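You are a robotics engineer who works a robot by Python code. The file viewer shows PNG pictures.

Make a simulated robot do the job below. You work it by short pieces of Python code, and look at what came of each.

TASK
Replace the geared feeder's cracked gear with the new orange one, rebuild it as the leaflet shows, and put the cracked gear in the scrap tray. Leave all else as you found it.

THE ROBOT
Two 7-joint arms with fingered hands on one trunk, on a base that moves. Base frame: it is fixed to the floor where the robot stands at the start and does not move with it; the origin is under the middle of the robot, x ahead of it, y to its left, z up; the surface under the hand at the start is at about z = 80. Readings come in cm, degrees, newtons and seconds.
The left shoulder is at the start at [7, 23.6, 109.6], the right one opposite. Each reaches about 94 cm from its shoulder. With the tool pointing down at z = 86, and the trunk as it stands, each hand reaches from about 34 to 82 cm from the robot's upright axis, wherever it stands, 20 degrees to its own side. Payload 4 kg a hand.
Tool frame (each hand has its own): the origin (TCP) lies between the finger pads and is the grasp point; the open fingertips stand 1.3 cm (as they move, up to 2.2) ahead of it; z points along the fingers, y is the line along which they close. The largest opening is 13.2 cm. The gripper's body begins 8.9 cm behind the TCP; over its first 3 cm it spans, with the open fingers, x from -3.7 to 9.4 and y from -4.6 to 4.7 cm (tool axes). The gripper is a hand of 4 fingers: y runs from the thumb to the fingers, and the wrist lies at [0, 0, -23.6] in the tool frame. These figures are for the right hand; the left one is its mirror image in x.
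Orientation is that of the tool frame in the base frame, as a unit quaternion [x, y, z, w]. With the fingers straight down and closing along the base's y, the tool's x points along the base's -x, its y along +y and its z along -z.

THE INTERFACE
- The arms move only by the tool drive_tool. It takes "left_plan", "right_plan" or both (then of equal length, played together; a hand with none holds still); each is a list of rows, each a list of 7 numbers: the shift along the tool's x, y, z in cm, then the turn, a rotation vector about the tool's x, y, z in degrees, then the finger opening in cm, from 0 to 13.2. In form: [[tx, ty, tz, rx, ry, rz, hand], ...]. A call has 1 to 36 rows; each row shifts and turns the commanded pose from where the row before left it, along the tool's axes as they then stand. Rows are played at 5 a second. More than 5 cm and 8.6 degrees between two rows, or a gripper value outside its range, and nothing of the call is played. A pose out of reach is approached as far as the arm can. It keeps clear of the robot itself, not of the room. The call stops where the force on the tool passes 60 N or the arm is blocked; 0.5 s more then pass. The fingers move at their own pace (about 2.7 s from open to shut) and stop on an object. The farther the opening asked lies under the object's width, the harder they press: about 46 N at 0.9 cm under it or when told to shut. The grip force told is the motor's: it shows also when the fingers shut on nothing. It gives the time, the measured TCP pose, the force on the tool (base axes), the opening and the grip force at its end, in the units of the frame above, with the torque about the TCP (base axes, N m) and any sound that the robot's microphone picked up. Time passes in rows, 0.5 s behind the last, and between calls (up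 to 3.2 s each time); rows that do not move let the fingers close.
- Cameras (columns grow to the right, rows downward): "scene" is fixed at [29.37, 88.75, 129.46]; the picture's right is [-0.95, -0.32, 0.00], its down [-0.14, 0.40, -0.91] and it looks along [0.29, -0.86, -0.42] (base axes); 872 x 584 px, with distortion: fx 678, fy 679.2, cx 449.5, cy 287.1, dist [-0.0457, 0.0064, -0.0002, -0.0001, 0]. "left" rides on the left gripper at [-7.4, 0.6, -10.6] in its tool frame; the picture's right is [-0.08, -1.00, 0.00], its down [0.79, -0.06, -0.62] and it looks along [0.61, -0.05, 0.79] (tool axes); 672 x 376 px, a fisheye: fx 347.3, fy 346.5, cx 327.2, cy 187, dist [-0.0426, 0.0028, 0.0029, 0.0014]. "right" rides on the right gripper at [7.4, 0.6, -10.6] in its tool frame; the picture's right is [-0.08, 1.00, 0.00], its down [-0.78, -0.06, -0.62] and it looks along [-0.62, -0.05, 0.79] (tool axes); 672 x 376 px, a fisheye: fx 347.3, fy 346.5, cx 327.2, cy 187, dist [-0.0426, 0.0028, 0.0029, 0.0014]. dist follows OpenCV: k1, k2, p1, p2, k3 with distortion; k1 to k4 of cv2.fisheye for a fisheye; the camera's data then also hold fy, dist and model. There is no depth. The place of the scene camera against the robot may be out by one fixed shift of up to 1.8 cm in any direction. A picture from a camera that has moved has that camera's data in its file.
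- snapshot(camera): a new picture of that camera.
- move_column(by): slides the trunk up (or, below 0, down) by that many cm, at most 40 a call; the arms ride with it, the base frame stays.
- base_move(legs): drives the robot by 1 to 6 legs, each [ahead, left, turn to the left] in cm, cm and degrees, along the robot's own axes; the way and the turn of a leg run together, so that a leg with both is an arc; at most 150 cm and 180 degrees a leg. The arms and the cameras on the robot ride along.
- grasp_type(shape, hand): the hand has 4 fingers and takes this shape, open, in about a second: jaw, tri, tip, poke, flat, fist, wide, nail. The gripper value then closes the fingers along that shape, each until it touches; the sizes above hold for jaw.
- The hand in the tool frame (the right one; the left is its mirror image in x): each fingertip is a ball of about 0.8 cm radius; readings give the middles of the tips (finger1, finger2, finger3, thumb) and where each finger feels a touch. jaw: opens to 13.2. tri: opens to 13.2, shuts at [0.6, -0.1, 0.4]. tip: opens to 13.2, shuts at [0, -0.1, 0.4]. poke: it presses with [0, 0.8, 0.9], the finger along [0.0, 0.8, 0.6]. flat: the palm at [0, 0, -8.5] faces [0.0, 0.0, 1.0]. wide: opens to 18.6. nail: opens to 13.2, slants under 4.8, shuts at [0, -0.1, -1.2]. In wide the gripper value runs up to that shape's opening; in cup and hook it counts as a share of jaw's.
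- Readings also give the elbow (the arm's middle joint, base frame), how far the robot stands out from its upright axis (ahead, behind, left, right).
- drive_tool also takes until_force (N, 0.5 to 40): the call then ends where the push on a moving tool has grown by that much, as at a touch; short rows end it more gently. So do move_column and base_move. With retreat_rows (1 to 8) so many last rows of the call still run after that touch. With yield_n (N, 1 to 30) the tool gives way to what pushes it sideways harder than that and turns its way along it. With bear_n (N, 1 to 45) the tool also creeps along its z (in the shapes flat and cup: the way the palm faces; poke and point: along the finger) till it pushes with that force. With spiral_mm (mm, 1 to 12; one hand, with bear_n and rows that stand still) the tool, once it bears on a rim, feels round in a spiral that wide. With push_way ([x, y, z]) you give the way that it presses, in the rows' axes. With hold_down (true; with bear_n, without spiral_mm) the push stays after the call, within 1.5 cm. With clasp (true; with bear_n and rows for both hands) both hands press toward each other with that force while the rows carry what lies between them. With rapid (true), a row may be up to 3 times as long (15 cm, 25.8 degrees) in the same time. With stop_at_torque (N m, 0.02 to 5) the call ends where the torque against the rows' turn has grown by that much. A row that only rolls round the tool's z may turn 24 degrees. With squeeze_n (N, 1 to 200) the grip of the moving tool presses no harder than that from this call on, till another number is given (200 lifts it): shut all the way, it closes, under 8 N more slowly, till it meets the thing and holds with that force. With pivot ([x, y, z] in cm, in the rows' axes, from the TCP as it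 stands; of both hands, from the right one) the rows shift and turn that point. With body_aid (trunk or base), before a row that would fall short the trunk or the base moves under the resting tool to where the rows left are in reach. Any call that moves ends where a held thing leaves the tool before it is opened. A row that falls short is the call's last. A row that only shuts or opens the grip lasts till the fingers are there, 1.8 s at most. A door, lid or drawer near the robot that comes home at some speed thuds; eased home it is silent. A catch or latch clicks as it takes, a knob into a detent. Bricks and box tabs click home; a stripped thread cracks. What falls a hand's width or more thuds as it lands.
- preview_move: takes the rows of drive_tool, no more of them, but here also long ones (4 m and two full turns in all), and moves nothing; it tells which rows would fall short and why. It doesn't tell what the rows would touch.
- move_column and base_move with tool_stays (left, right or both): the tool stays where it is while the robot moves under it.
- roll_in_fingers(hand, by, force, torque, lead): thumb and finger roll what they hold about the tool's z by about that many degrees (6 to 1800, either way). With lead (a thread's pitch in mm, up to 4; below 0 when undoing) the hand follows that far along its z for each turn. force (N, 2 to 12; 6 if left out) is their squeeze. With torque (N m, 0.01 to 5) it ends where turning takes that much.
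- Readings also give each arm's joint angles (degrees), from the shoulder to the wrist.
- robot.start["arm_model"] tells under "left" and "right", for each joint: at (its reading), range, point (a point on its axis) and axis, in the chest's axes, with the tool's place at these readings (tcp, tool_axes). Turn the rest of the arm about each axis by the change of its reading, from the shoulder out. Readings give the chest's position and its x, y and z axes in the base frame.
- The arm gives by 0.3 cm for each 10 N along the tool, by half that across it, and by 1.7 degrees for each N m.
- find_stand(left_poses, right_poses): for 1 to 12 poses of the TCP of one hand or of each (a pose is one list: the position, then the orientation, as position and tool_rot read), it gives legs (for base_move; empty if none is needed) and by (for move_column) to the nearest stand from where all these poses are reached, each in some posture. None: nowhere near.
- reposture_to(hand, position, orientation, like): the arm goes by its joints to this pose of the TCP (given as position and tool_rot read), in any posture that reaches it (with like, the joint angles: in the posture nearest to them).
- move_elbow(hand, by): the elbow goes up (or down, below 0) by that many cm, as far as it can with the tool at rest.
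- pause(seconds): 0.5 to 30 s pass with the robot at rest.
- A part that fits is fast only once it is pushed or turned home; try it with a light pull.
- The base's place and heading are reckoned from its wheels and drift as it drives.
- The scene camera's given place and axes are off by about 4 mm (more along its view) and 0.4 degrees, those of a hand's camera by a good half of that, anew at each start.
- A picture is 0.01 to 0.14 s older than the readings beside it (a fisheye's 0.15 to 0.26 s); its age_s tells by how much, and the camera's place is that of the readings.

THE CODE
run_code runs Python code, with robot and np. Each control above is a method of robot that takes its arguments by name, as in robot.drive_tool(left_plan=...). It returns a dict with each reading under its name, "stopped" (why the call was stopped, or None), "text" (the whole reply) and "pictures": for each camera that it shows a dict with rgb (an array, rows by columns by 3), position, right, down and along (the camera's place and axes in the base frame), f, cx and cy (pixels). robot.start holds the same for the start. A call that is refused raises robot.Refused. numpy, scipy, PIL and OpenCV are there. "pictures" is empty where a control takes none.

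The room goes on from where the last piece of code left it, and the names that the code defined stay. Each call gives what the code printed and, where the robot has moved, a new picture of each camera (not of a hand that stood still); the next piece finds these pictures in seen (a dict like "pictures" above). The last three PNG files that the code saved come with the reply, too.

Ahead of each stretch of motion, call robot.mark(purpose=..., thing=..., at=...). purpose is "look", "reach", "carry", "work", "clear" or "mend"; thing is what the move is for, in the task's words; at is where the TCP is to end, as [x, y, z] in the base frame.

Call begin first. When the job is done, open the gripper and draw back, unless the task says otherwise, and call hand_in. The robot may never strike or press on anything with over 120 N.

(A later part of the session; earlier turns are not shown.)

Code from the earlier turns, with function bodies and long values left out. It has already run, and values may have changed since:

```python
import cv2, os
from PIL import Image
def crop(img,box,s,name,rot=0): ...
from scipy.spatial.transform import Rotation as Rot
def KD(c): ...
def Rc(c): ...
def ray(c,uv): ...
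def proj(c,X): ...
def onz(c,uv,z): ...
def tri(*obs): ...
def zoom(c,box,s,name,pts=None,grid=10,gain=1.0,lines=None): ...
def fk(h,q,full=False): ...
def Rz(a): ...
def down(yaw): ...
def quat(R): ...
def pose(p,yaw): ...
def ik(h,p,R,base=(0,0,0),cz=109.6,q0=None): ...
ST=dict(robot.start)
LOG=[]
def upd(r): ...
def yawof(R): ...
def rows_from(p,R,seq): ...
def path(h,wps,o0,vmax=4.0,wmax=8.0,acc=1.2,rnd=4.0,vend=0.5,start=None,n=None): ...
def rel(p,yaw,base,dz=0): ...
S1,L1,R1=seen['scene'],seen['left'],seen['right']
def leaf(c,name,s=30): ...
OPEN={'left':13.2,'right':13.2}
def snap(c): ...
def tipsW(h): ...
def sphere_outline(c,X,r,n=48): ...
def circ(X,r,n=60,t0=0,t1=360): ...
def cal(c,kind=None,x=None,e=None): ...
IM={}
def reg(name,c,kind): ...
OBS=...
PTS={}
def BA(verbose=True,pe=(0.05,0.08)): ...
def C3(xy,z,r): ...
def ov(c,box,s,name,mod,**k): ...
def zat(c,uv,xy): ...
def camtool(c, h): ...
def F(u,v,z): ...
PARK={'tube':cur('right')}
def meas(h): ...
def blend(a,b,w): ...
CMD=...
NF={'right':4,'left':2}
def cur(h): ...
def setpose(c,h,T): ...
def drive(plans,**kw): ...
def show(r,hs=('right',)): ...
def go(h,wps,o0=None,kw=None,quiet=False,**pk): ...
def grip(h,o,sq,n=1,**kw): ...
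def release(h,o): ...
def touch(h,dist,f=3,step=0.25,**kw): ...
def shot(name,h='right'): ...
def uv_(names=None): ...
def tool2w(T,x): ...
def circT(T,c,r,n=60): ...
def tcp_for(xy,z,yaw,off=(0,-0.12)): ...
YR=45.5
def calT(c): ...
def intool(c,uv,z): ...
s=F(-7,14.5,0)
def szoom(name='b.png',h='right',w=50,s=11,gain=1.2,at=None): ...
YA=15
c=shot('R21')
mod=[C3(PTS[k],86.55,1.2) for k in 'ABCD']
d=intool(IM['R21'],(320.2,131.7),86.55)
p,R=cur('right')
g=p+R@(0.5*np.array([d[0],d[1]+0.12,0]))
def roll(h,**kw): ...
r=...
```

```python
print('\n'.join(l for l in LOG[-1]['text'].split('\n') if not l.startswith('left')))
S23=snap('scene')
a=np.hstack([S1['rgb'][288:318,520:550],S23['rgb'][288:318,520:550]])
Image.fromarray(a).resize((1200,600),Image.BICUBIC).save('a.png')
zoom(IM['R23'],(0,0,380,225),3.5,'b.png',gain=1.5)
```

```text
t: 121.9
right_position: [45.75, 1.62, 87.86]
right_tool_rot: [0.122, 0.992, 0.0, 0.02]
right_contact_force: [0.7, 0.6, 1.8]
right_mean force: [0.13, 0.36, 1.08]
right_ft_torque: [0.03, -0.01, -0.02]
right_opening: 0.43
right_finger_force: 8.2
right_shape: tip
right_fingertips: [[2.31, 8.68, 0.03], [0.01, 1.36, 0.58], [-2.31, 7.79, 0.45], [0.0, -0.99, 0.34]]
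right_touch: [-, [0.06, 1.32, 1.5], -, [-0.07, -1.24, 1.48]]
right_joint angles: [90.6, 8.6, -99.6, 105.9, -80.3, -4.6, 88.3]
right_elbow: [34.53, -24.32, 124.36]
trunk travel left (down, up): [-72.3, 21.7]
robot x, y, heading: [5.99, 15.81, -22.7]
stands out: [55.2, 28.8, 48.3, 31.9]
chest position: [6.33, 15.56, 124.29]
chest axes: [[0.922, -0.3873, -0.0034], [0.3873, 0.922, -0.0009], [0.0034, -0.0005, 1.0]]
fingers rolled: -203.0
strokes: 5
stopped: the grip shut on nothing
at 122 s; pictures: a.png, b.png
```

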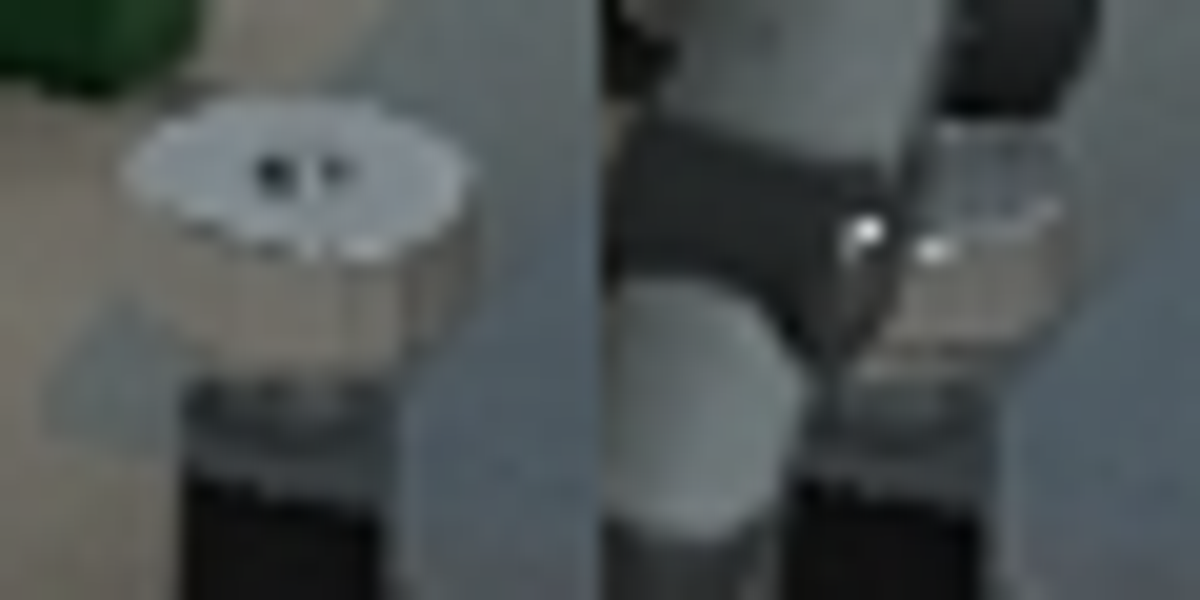

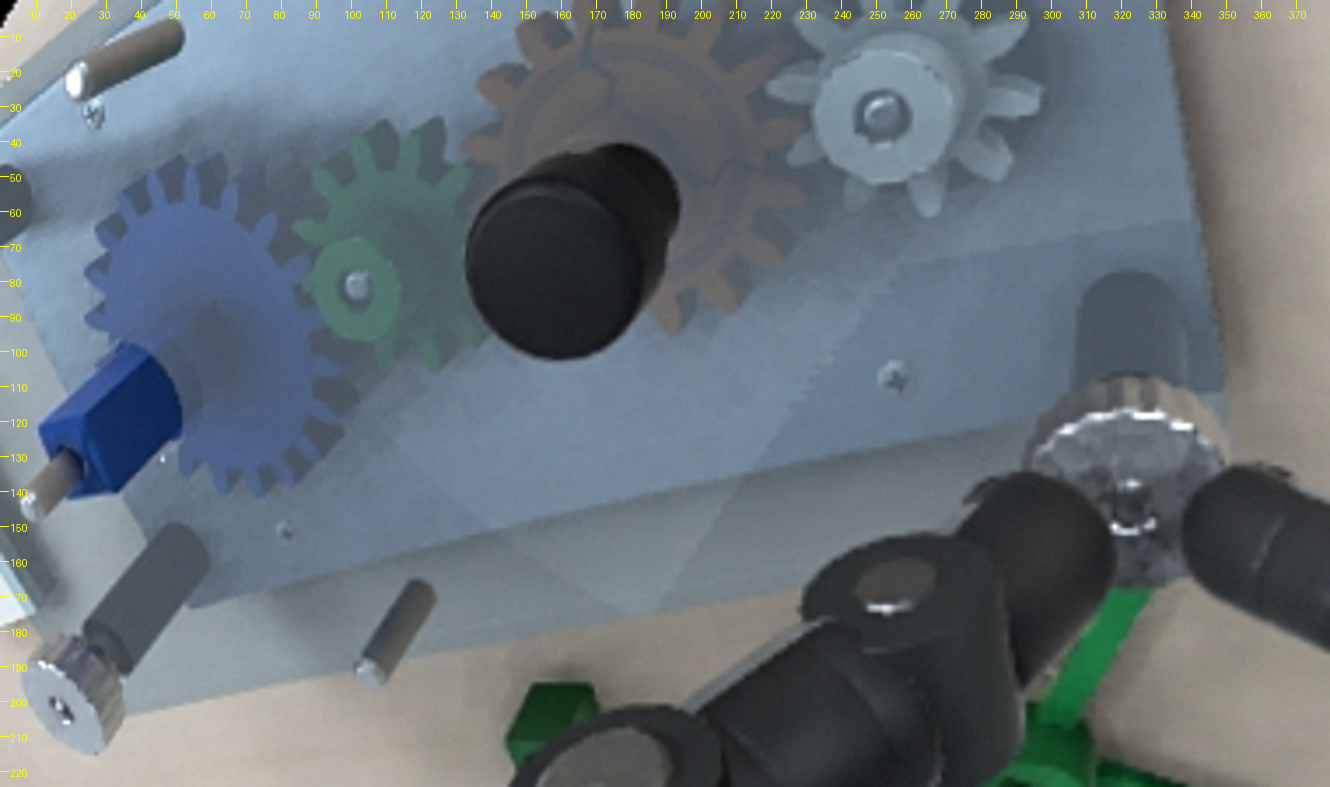

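```python
NA=PTS['A'][:2]+np.array([-0.06,0.03])
robot.mark(purpose='mend',thing='thumb nut (far left)',at=[NA[0],NA[1],86.75])
CMD['right']=meas('right'); NF['right']=1
r=go('right',[((NA[0],NA[1],89.6),down(-25),3.0)])
r=upd(robot.grasp_type(shape='jaw',hand='right')); OPEN['right']=13.2
r=go('right',[((NA[0],NA[1],89.4),down(-80),4.0),((NA[0],NA[1],88.0),down(-85),3.3)],rnd=1)
shot('R24'); zoom(IM['R24'],(220,50,440,230),5,'a.png',gain=1.4); szoom(w=45,s=12);
```

```text
t 123.3 stopped: None
  right [45.67  1.56 89.52] yaw -25.1 | cmd [45.68  1.58 89.56] -25.0 [-0.08 -0.1 ] F [0.2, -0.6, -0.2] T [0.0, -0.02, -0.02] open 2.98 grip 0.1
   q [97.1, 7.5, -103.3, 105.9, -76.4, 3.2, 100.3] tips [[2.35, 9.92, -0.86], [0.04, 2.2, 0.45], [-2.32, 9.76, -0.79], [0.0, -2.44, 0.39]]
t 126.7 stopped: None
  right [45.7   1.5  88.13] yaw -85.1 | cmd [45.69  1.56 88.04] -85.0 [-0.08 -0.03] F [-0.2, -0.3, 0.1] T [-0.02, 0.01, 0.01] open 3.89 grip 2.0
   q [98.3, 6.4, -107.6, 105.3, -72.0, 3.6, 160.5] tips [[2.25, 2.36, 0.43], [0.01, 2.46, 0.53], [-2.23, 2.46, 0.49], [-0.02, -3.18, 0.35]]
at 127 s; pictures: scene, right, a.png, b.png
```

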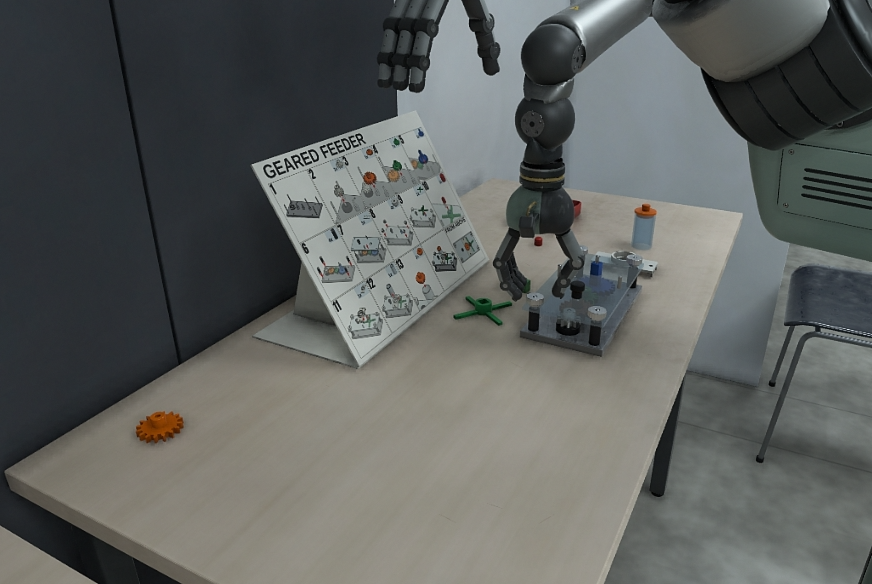

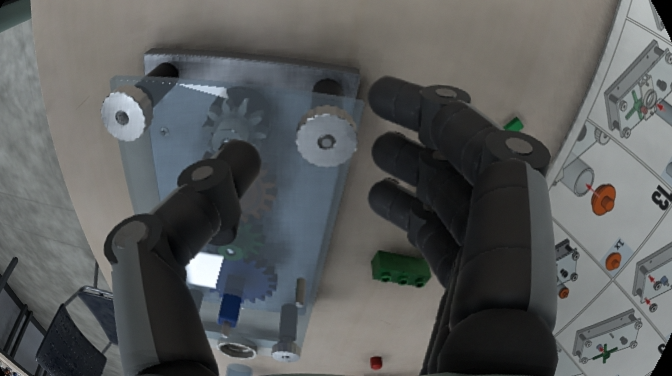

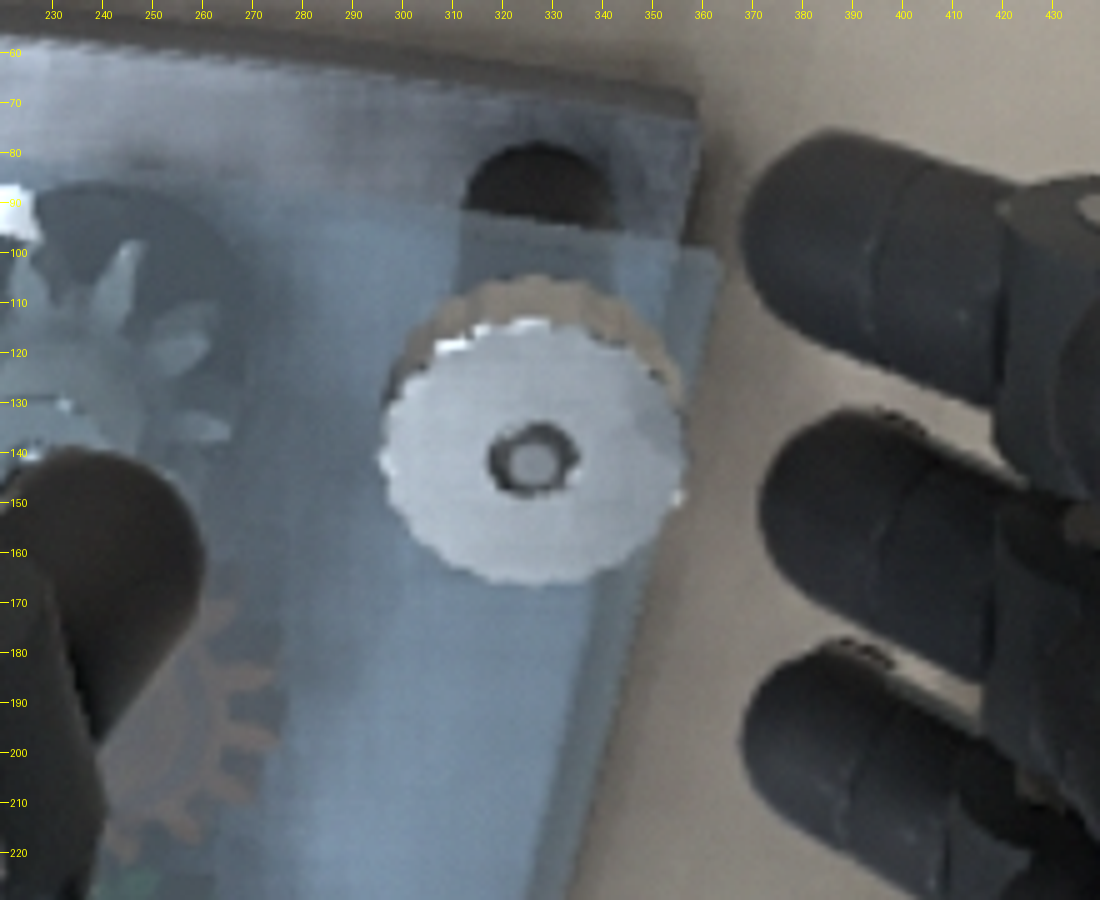

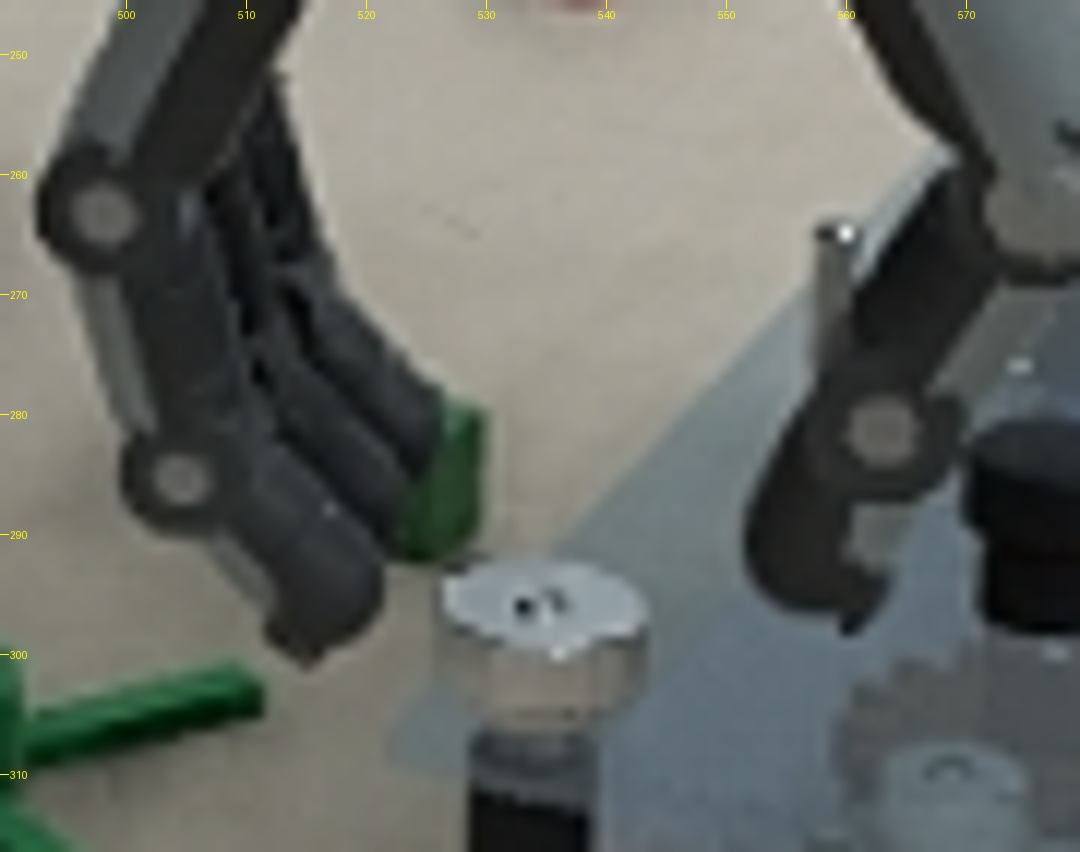

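```python
def avgscene(n=4):
    S=snap('scene'); a=S['rgb'].astype(float)
    for i in range(n-1): a=a+snap('scene')['rgb']
    S=dict(S); S['rgb']=(a/n).astype(np.uint8); S['kind']='scene'; return S
S24=avgscene()
def shift(Sa,Sb,box,m=(2,10)):
    x0,y0,x1,y1=box; k=8
    up=lambda im:cv2.resize(cv2.cvtColor(im,cv2.COLOR_RGB2GRAY).astype(np.float32),None,fx=k,fy=k,interpolation=cv2.INTER_CUBIC)
    t=up(Sa['rgb'][y0:y1,x0:x1]); im=up(Sb['rgb'][y0-m[1]:y1+2,x0-m[0]:x1+m[0]])
    res=cv2.matchTemplate(im,t,cv2.TM_CCOEFF_NORMED); _,mx,_,loc=cv2.minMaxLoc(res)
    return loc[0]/k-m[0],loc[1]/k-m[1],round(mx,2)
print(shift(S1,S24,(528,291,542,303)),shift(S1,S24,(589,304,604,317)))
print(proj(cal(S1),PTS['A']+[0,0,1])-proj(cal(S1),PTS['A']))
zoom(IM['R24'],(90,60,190,160),8,'a.png',gain=1.3); zoom(IM['R24'],(200,260,330,376),8,'b.png',gain=1.3)
print(intool(IM['R24'],(326.3,140.8),86.62))
```

```text
(-0.125, -0.25, 0.84) (0.0, -0.125, 0.95)
[ 0.36 -6.29]
[0.08 0.22 1.45]
at 127 s; pictures: a.png, b.png
```

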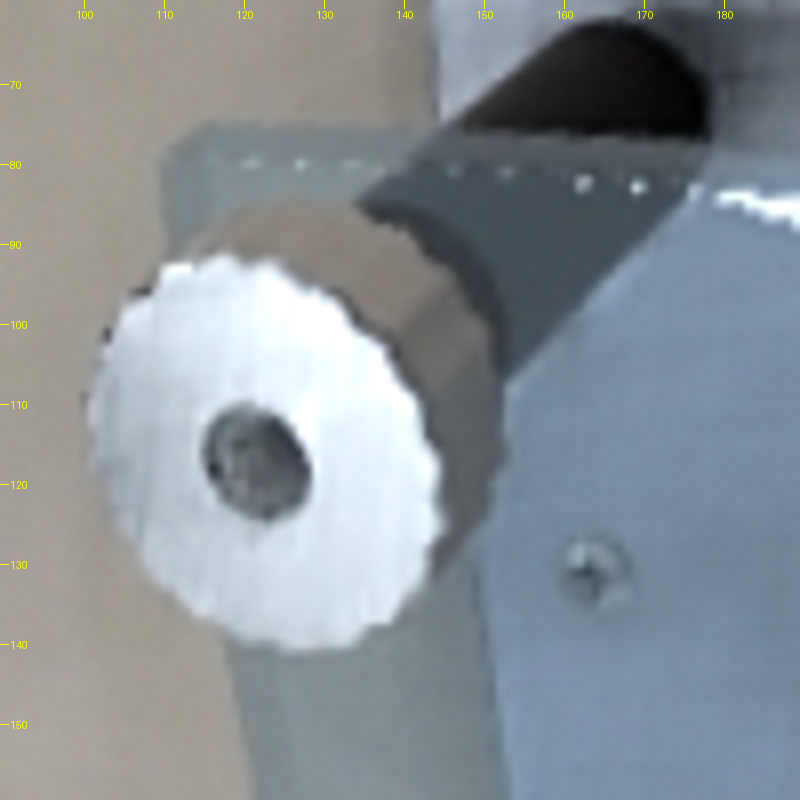

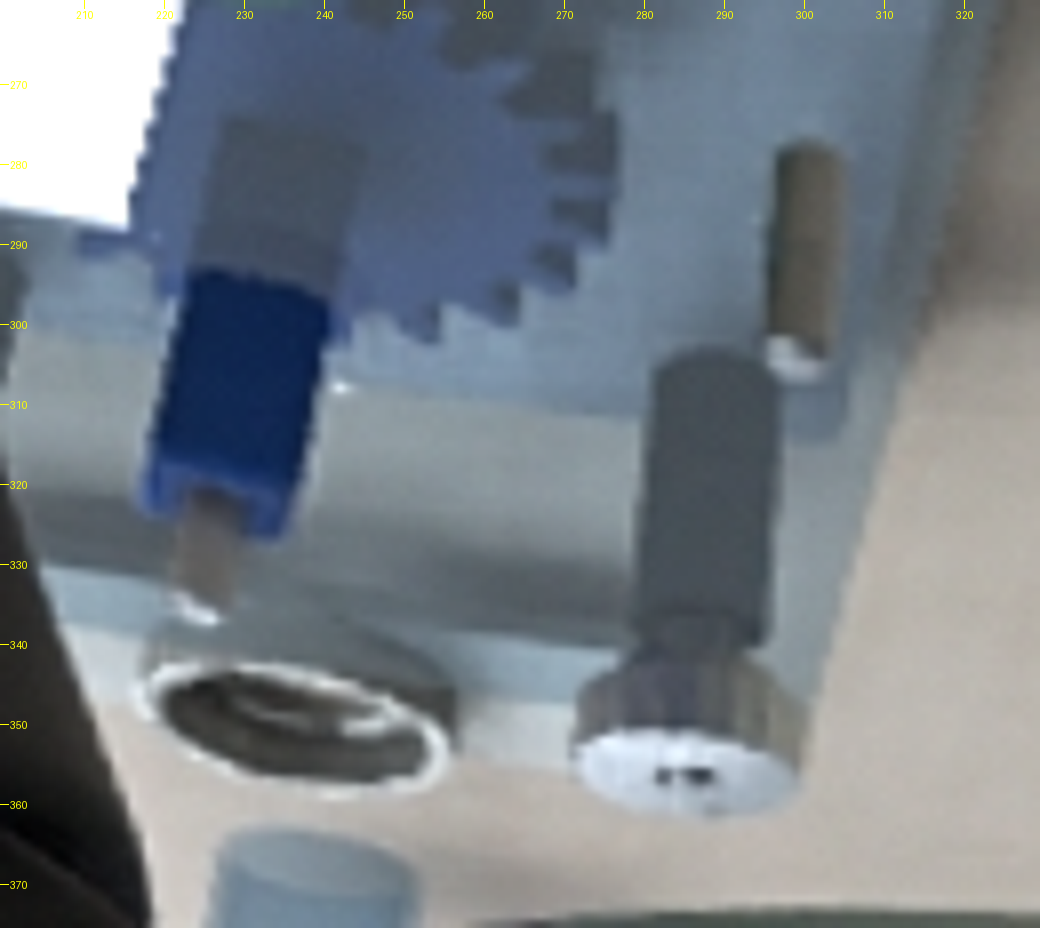

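```python
OBS['A']['R24']=(326.3,140.8); OBS['B']['R24']=(121.6,116.8); OBS['C']['R24']=(285.2,356.3); OBS['scrB']['R24']=(163.7,131); OBS['dowF']['R24']=(299,305); OBS['axtop']['R24']=(224.3,336.3)
OBS['A']['R22']=(316.5,162.3); OBS['scrA']['R22']=(245,91.5)
OBS['A']['R23']=(322.3,142.7); OBS['scrA']['R23']=(255.3,107.3); OBS['knob']['R23']=(158,77); OBS['dowF']['R23']=(105,191.5); OBS['dowN']['R23']=(21,23); OBS['C']['R23']=(17.7,202); OBS['scrC']['R23']=(80.7,151.3); OBS['axtop']['R23']=(8,143)
OBS['pin']={'R23':(251.7,32),'S':(569.3,309.5)}
OBS['scrA'].pop('R22')
BA(pe=(0.07,0.12)); uv_()
for k in IM:
    if 'err' in IM[k]: print(k,IM[k]['err'])
print(intool(IM['R24'],(326.3,140.8),86.58),intool(IM['R22'],(316.5,162.3),86.55),intool(IM['R21'],(320.2,131.7),86.55))
```

```text
R2 rms 0.31 []
R3 rms 0.33 []
   known R3 [ 3.2 -1.1]
   known R3 [ 3.9 -1.4]
   known R3 [ 2.9 -0.5]
   known R3 [-2.4  0.4]
L1 rms 0.48 [('dowN', [1.6, 0.6])]
R6 rms 0.51 []
R7 rms 0.20 []
R8 rms 0.26 []
R10 rms 0.27 []
R11 rms 0.34 []
R13 rms 0.46 []
R15 rms 0.43 []
R21 rms 0.75 []
R22 rms 0.09 []
R23 rms 0.35 []
R24 rms 0.30 []
S rms 0.33 []
   known S [0.6 0.7]
   known S [ 0.1 -0.1]
{'right': array([ 0.19,  0.22,  0.1 , -0.06,  0.02, -0.19]), 'left': array([-0.07, -0.07, -0.09,  0.09, -0.05, -0.04]), 'scene': array([ 0.2 ,  0.36,  0.02, -0.04, -0.05,  0.11])}
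A [45.78  1.61 86.49]
B [36.71  3.02 86.5 ]
C [ 42.56 -19.47  86.49]
D [ 33.49 -18.08  86.5 ]
dowF [44.29 -9.48 87.17]
dowN [34.82 -8.07 87.18]
lidknob [39.55 -8.77 95.05]
br1 [ 44.71 -11.94  86.5 ]
br2 [ 33.72 -10.36  86.65]
br3 [45.45 -7.18 86.49]
br4 [34.42 -5.59 86.54]
cap [ 39.   -12.66  88.92]
armF [ 44.16 -12.63  85.65]
scrB [35.7  -0.69 81.22]
knob [40.48 -2.9  87.27]
scrD [ 33.69 -14.59  81.52]
scrC [ 43.44 -16.02  81.3 ]
scrA [45.56 -2.22 81.22]
axle [40.23 -4.01 84.72]
axtop [ 38.95 -12.68  88.18]
pin [40.9   0.25 84.47]
A u -10.74 v 4.61 z 86.49
B u -10.75 v -4.57 z 86.50
C u 10.60 v 4.61 z 86.49
D u 10.59 v -4.56 z 86.50
dowF u 0.46 v 4.82 z 87.17
dowN u 0.49 v -4.76 z 87.18
lidknob u 0.47 v 0.02 z 95.05
br1 u 2.83 v 5.60 z 86.50
br2 u 2.93 v -5.50 z 86.65
br3 u -1.99 v 5.61 z 86.49
br4 u -1.90 v -5.53 z 86.54
cap u 4.40 v 0.06 z 88.92
armF u 3.59 v 5.17 z 85.65
scrB u -6.93 v -5.01 z 81.22
knob u -5.47 v 0.06 z 87.27
scrD u 7.11 v -4.89 z 81.52
scrC u 7.05 v 4.97 z 81.30
scrA u -6.91 v 4.98 z 81.22
axle u -4.33 v -0.03 z 84.72
axtop u 4.42 v 0.02 z 88.18
pin u -8.64 v -0.01 z 84.47
R2 [-0.04 -0.02 -0.    0.09 -0.07  0.04]
R3 [-0.    0.    0.   -0.04 -0.06 -0.04]
L1 [-0.01 -0.02 -0.01  0.03 -0.02 -0.01]
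R6 [ 0.06  0.11  0.05 -0.15  0.13  0.06]
R7 [-0.01 -0.03 -0.04  0.01  0.03 -0.  ]
R8 [ 0.   -0.13  0.05  0.15  0.   -0.  ]
R10 [ 0.01  0.08  0.06  0.05 -0.01  0.01]
R11 [ 0.09 -0.02 -0.02 -0.04 -0.1   0.17]
R13 [ 0.1  -0.05 -0.01 -0.02  0.    0.03]
R15 [-0.09  0.04 -0.13 -0.08  0.01 -0.23]
R21 [-0.02  0.06 -0.04  0.01 -0.05  0.01]
R22 [ 0.05 -0.    0.    0.    0.03  0.  ]
R23 [-0.05  0.08  0.02 -0.05  0.04 -0.02]
R24 [-0.05 -0.07  0.04  0.05  0.05 -0.13]
[0.03 0.18 1.49] [-0.08 -0.19  0.12] [ 0.12 -0.07  2.12]
at 127 s; pictures: none, as the robot has not moved
```

```python
p,R=cur('right'); g=p+R@np.array([0.03,0.15,0]); g[2]=86.72
robot.mark(purpose='reach',thing='thumb nut (far left)',at=list(g))
r=go('right',[(g,down(-85),3.2)],kw=dict(until_force=3))
shot('R25'); zoom(IM['R25'],(240,80,420,230),6,'a.png',gain=1.4)
def spin_rows(deg,o,wmax=24,dz=0):
    # deg: yaw change, anticlockwise from above positive
    n=int(np.ceil(abs(deg)/wmax))+2
    w=np.ones(n); w[0]=w[-1]=0.33; w[1]=w[-2]=0.7 if n>3 else 1
    w=w/w.sum()*deg
    return [[0,0,0,0,0,float(-a),o] for a in w]
if r['stopped'] is None:
    robot.mark(purpose='work',thing='thumb nut (far left)',at=list(g))
    r=grip('right',0,14,n=2)
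    shot('R26'); zoom(IM['R26'],(240,80,420,230),6,'c.png',gain=1.4); szoom(w=35,s=14);
```

```text
t 128.3 stopped: None
  right [45.81  1.59 86.69] yaw -85.1 | cmd [45.83  1.6  86.71] -85.0 [ 0.02 -0.02] F [0.1, 0.2, 0.0] T [-0.02, -0.02, 0.02] open 3.32 grip 0.0
   q [96.8, 6.3, -108.5, 104.7, -71.0, 1.8, 159.8] tips [[2.25, 2.36, 0.43], [-0.03, 2.44, 0.53], [-2.23, 2.46, 0.49], [0.03, -2.61, 0.31]]
t 129.8 stopped: None
  right [45.8   1.59 86.73] yaw -85.1 | cmd [45.83  1.6  86.71] -85.0 [ 0.02 -0.02] F [-0.7, -0.5, -1.0] T [-0.01, 0.03, -0.02] open 1.69 grip 0.1
   q [96.8, 6.3, -108.5, 104.7, -71.1, 1.8, 159.9] tips [[2.27, 0.9, 0.53], [0.04, 2.04, 0.41], [-2.29, 0.62, 0.48], [0.02, -2.22, 0.32]]
    right_mean force [0.31, 0.02, 0.08]
at 130 s; pictures: scene, right, a.png, c.png, b.png
```

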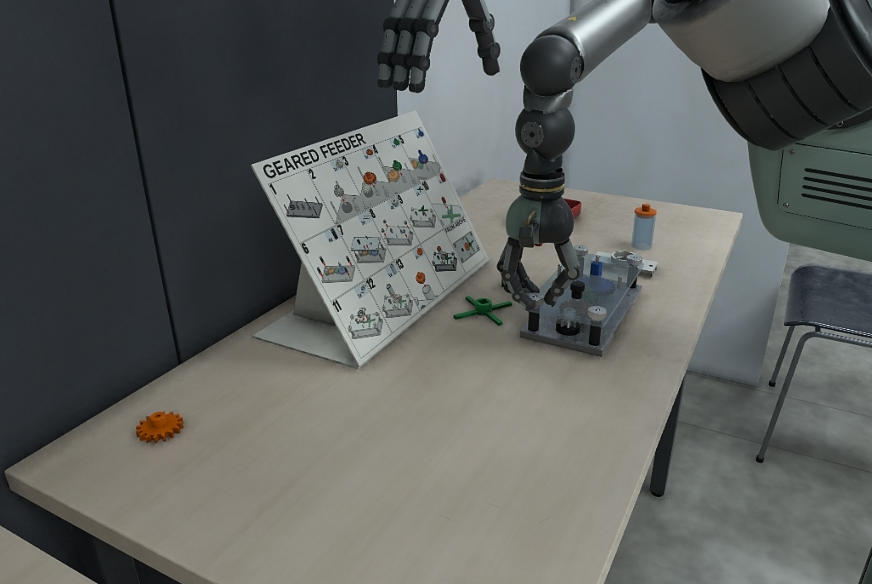

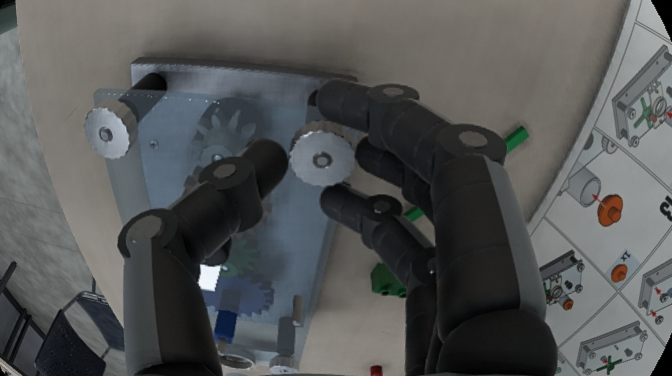

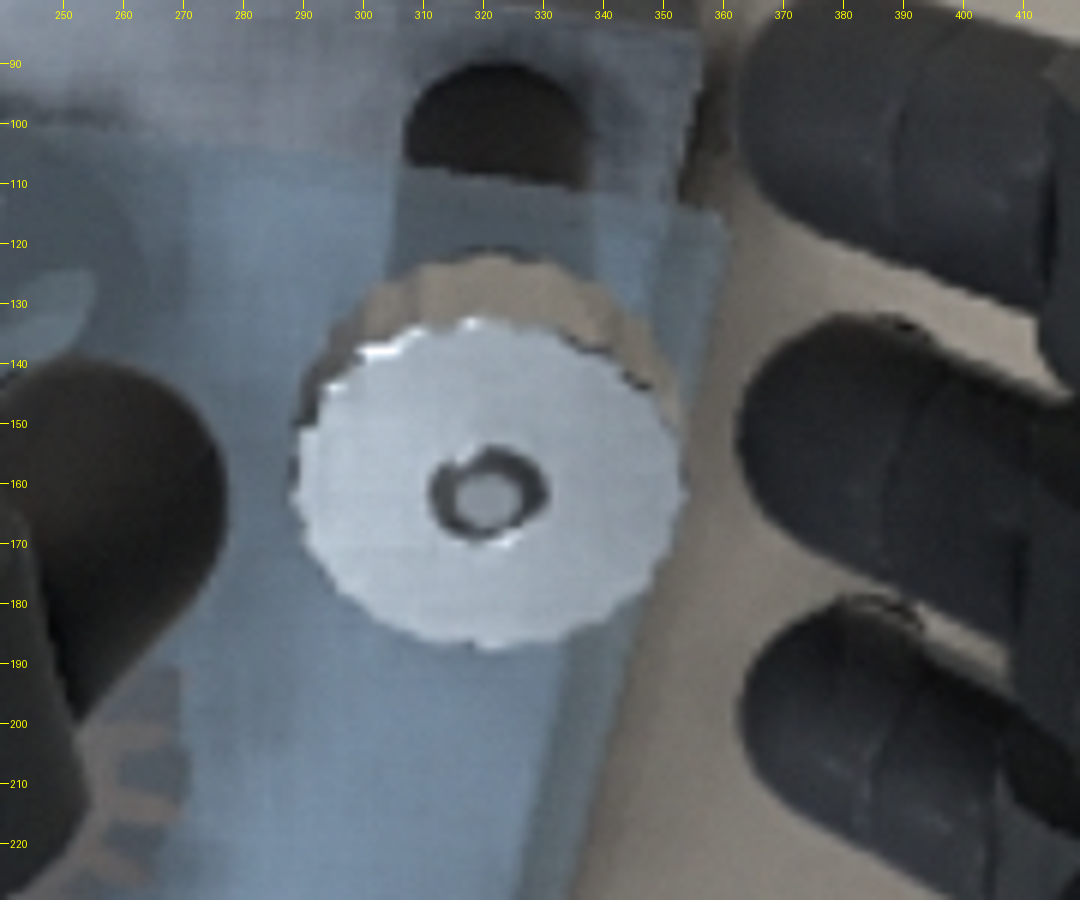

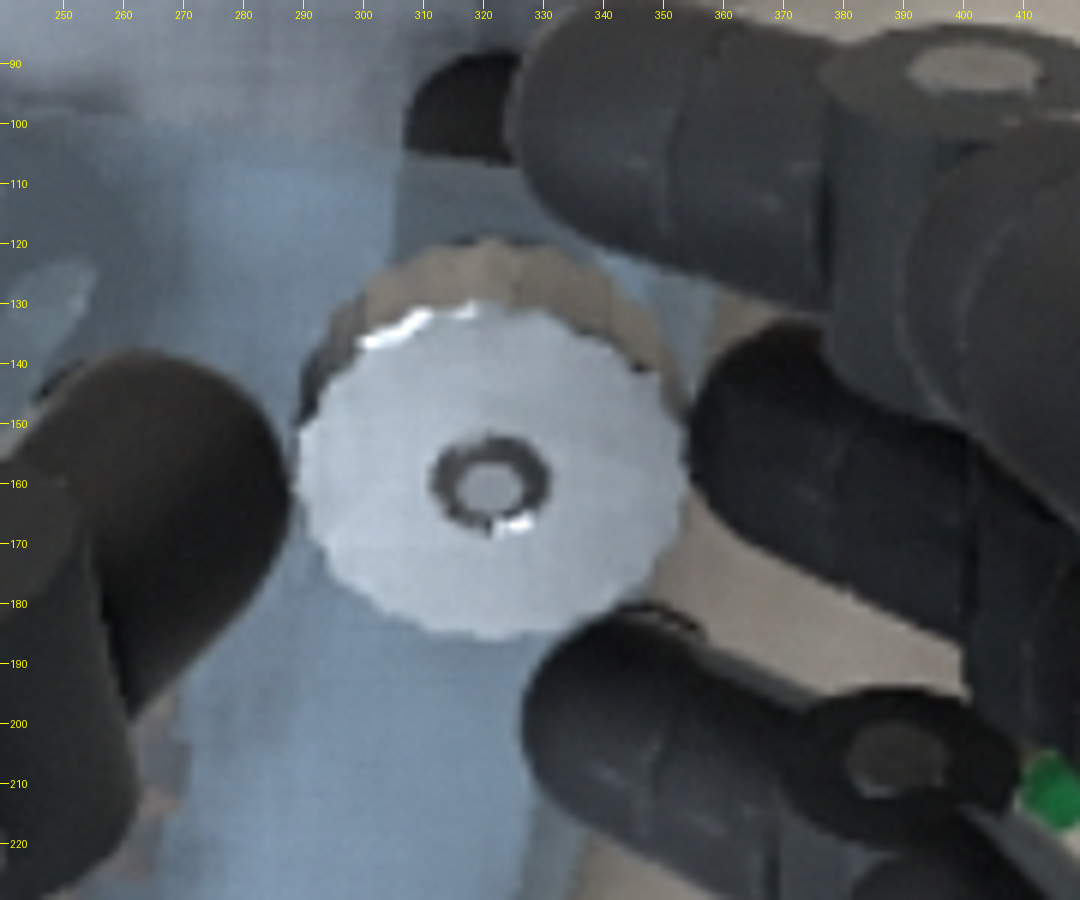

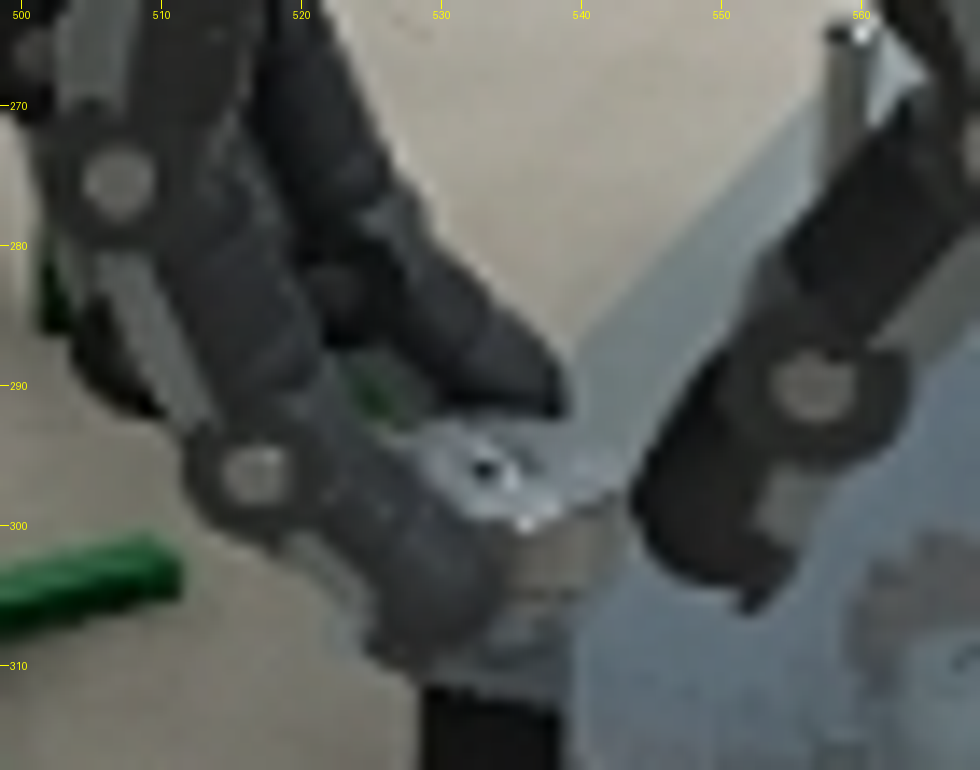

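```python
r=upd(robot.pause(seconds=1.0)); show(r)
shot('R27'); zoom(IM['R27'],(240,80,420,230),6,'c.png',gain=1.4)
```

```text
t 131.2 stopped: None
  right [45.67  1.47 86.71] yaw -85.1 | cmd [45.83  1.6  86.71] -85.0 [ 0.02 -0.02] F [-4.1, -1.1, 0.1] T [0.0, -0.04, -0.02] open 0.94 grip 15.0
   q [96.8, 6.4, -108.5, 104.9, -71.1, 1.8, 159.9] tips [[2.31, -0.3, 0.21], [0.03, 1.98, 0.52], [-2.29, -0.48, 0.22], [-0.03, -1.67, 0.29]]
    right_mean force [-2.74, -0.32, 0.06]
    right_touch [None, [-0.02, 1.53, 0.5], None, [0.09, -1.01, 0.25]]
at 131 s; pictures: scene, right, c.png
```

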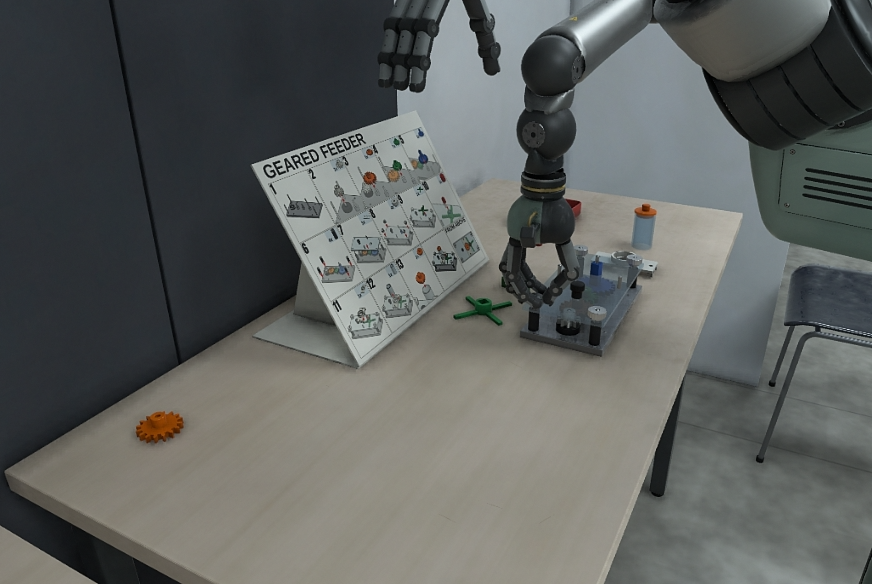

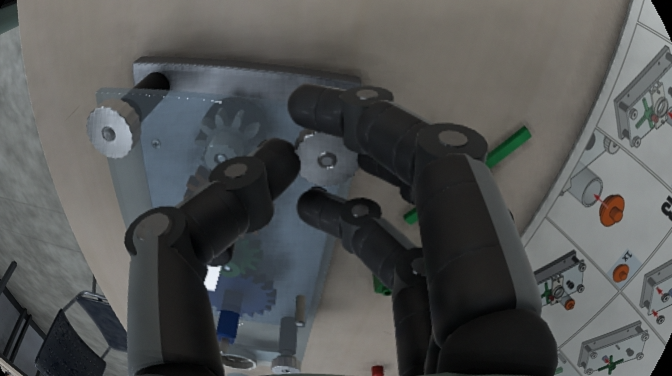

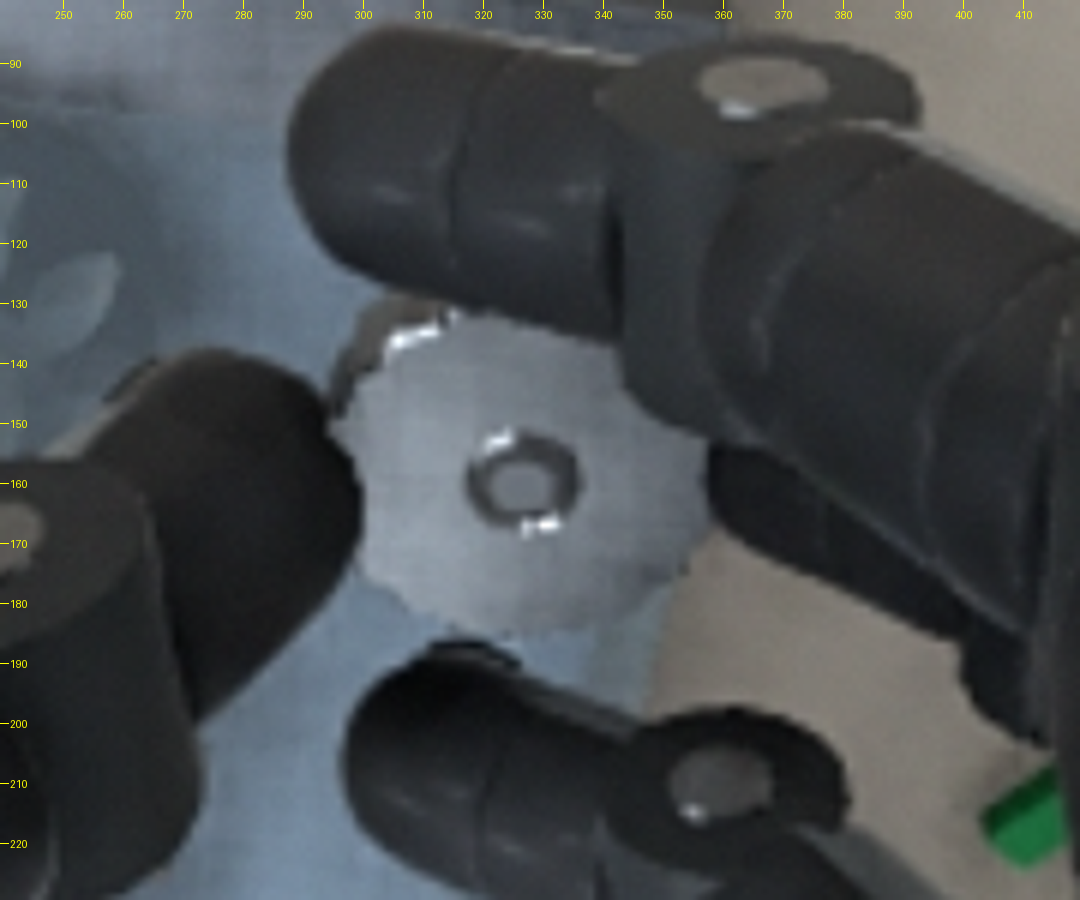

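```python
r=drive({'right':spin_rows(315,0,20)},stop_at_torque=0.6); show(r)
shot('R28'); zoom(IM['R28'],(240,80,420,230),6,'c.png',gain=1.4); S=szoom(w=35,s=14)
```

```text
t 135.1 stopped: None
  right [45.62  1.69 86.81] yaw -129.6 | cmd [45.79  1.62 86.73] -129.9 [0.02 0.04] F [-3.5, 3.7, 2.2] T [0.01, -0.05, -0.02] open 0.93 grip 14.3
   q [115.9, -4.1, -130.8, 108.2, -42.4, 12.7, -145.0] tips [[2.31, -0.3, 0.21], [0.03, 1.98, 0.52], [-2.3, -0.66, 0.08], [-0.03, -1.67, 0.29]]
    right_touch [None, [0.04, 1.41, 0.49], None, [-0.03, -0.94, 0.34]]
at 135 s; pictures: scene, right, c.png, b.png
```

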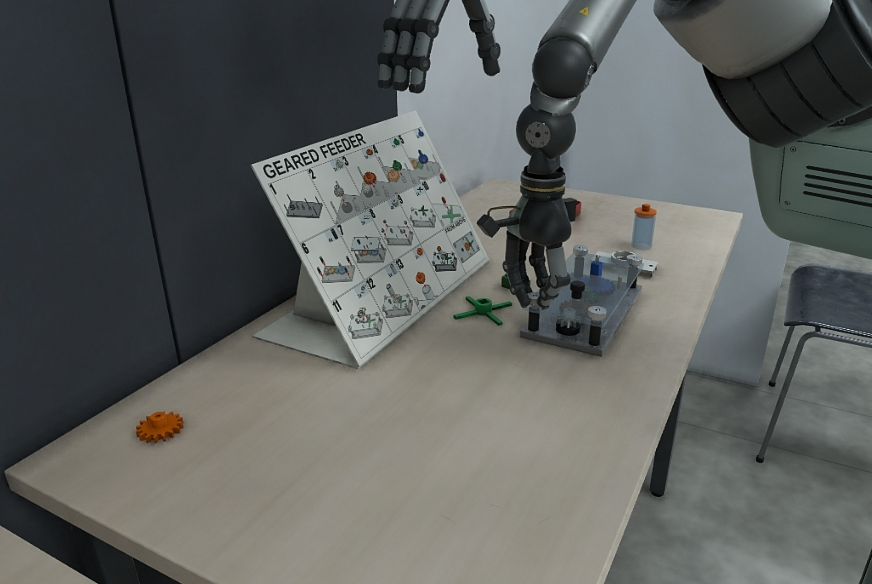

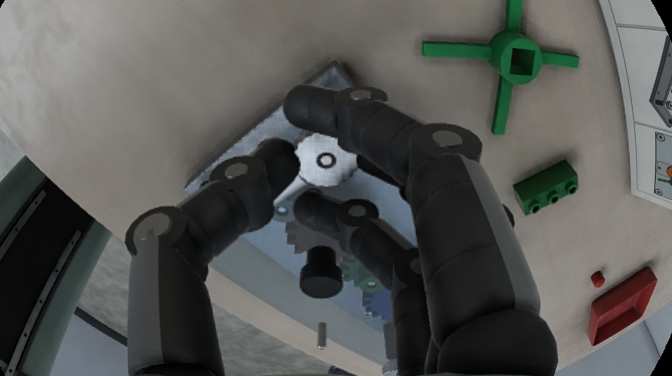

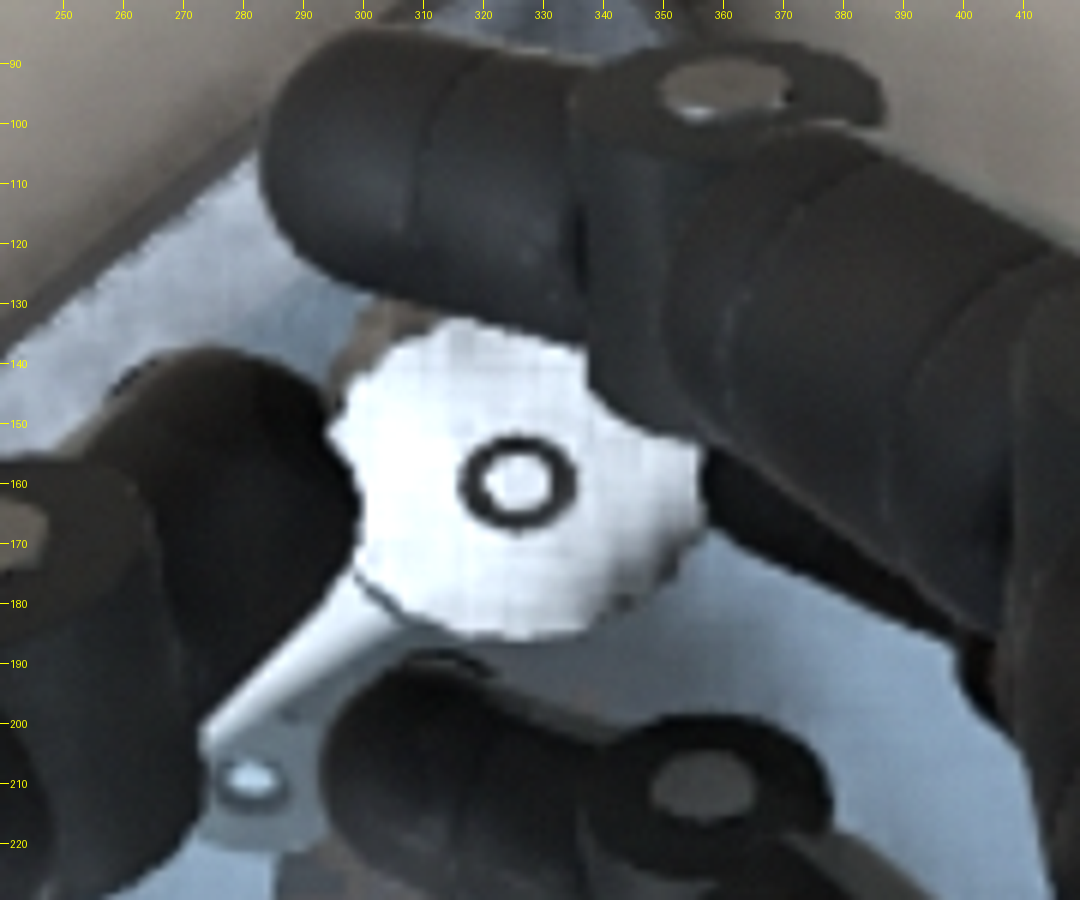

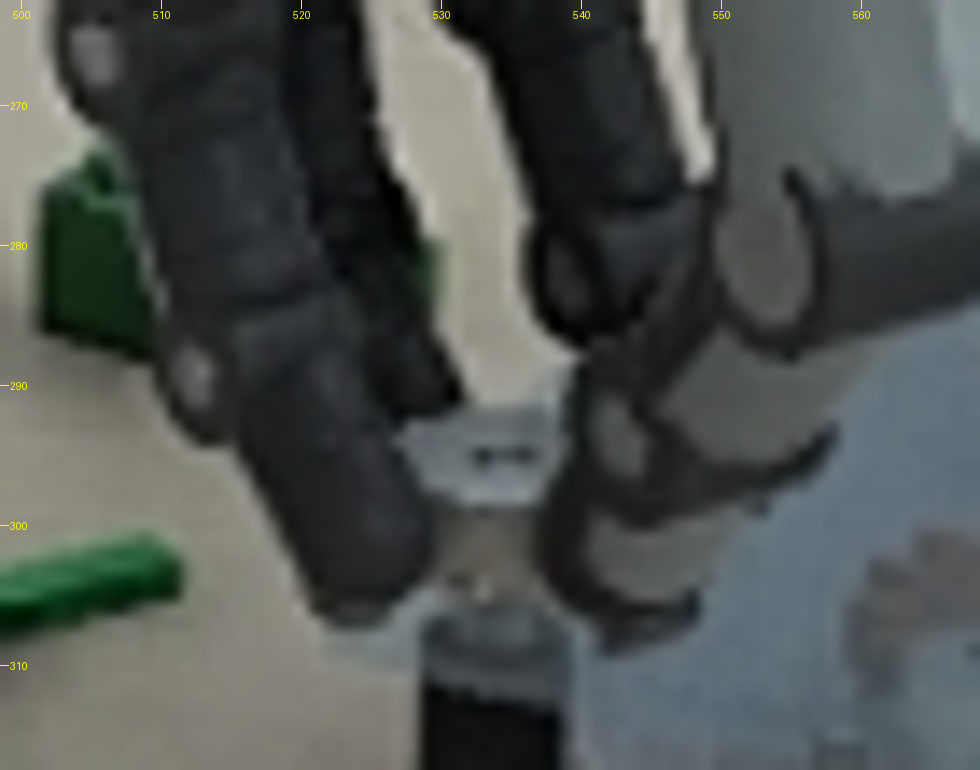

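```python
def unwind(deg,o=3.2,dz=0,h='right'):
    rows=spin_rows(deg,o); rows=[[0,0,0,0,0,0,o]]+rows
    if dz: rows[-1][2]=-dz; 
    if dz and abs(rows[-1][5])>8.5: rows[-1][2]=0; rows.append([0,0,-dz,0,0,0,o])
    return drive({h:rows})
r=unwind(-315,dz=0.12); show(r)
S29=avgscene(); print('rise px',shift(S1,S29,(528,291,542,303)))
shot('R29'); zoom(IM['R29'],(240,80,420,230),6,'a.png',gain=1.4); szoom(w=35,s=14)
r=grip('right',1.4,14,n=3)
```

```text
t 140.8 stopped: None
  right [45.91  1.68 86.81] yaw -85.1 | cmd [45.81  1.63 86.84] -84.9 [0.02 0.  ] F [0.3, -0.3, 0.9] T [0.01, 0.04, 0.01] open 3.31 grip 0.1
   q [95.9, 6.6, -107.1, 104.4, -72.7, 1.4, 159.4] tips [[2.32, 2.22, 0.5], [0.03, 2.43, 0.47], [-2.34, 2.42, 0.55], [-0.02, -2.62, 0.3]]
rise px (-0.125, -1.125, 0.79)
t 142.4 stopped: None
  right [45.74  1.61 86.83] yaw -84.7 | cmd [45.81  1.63 86.84] -84.9 [0.02 0.  ] F [-2.5, 0.4, 0.1] T [0.02, -0.04, 0.02] open 1.89 grip 14.1
   q [95.9, 6.7, -107.2, 104.7, -72.6, 1.3, 159.3] tips [[2.31, 1.06, 0.3], [-0.03, 1.93, 0.71], [-2.26, 0.68, 0.21], [0.06, -1.81, 0.19]]
    right_mean force [-0.61, 0.1, 0.08]
    right_touch [None, [-0.05, 1.43, 0.58], None, [0.15, -1.12, 0.23]]
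at 142 s; pictures: scene, right, a.png, b.png
```

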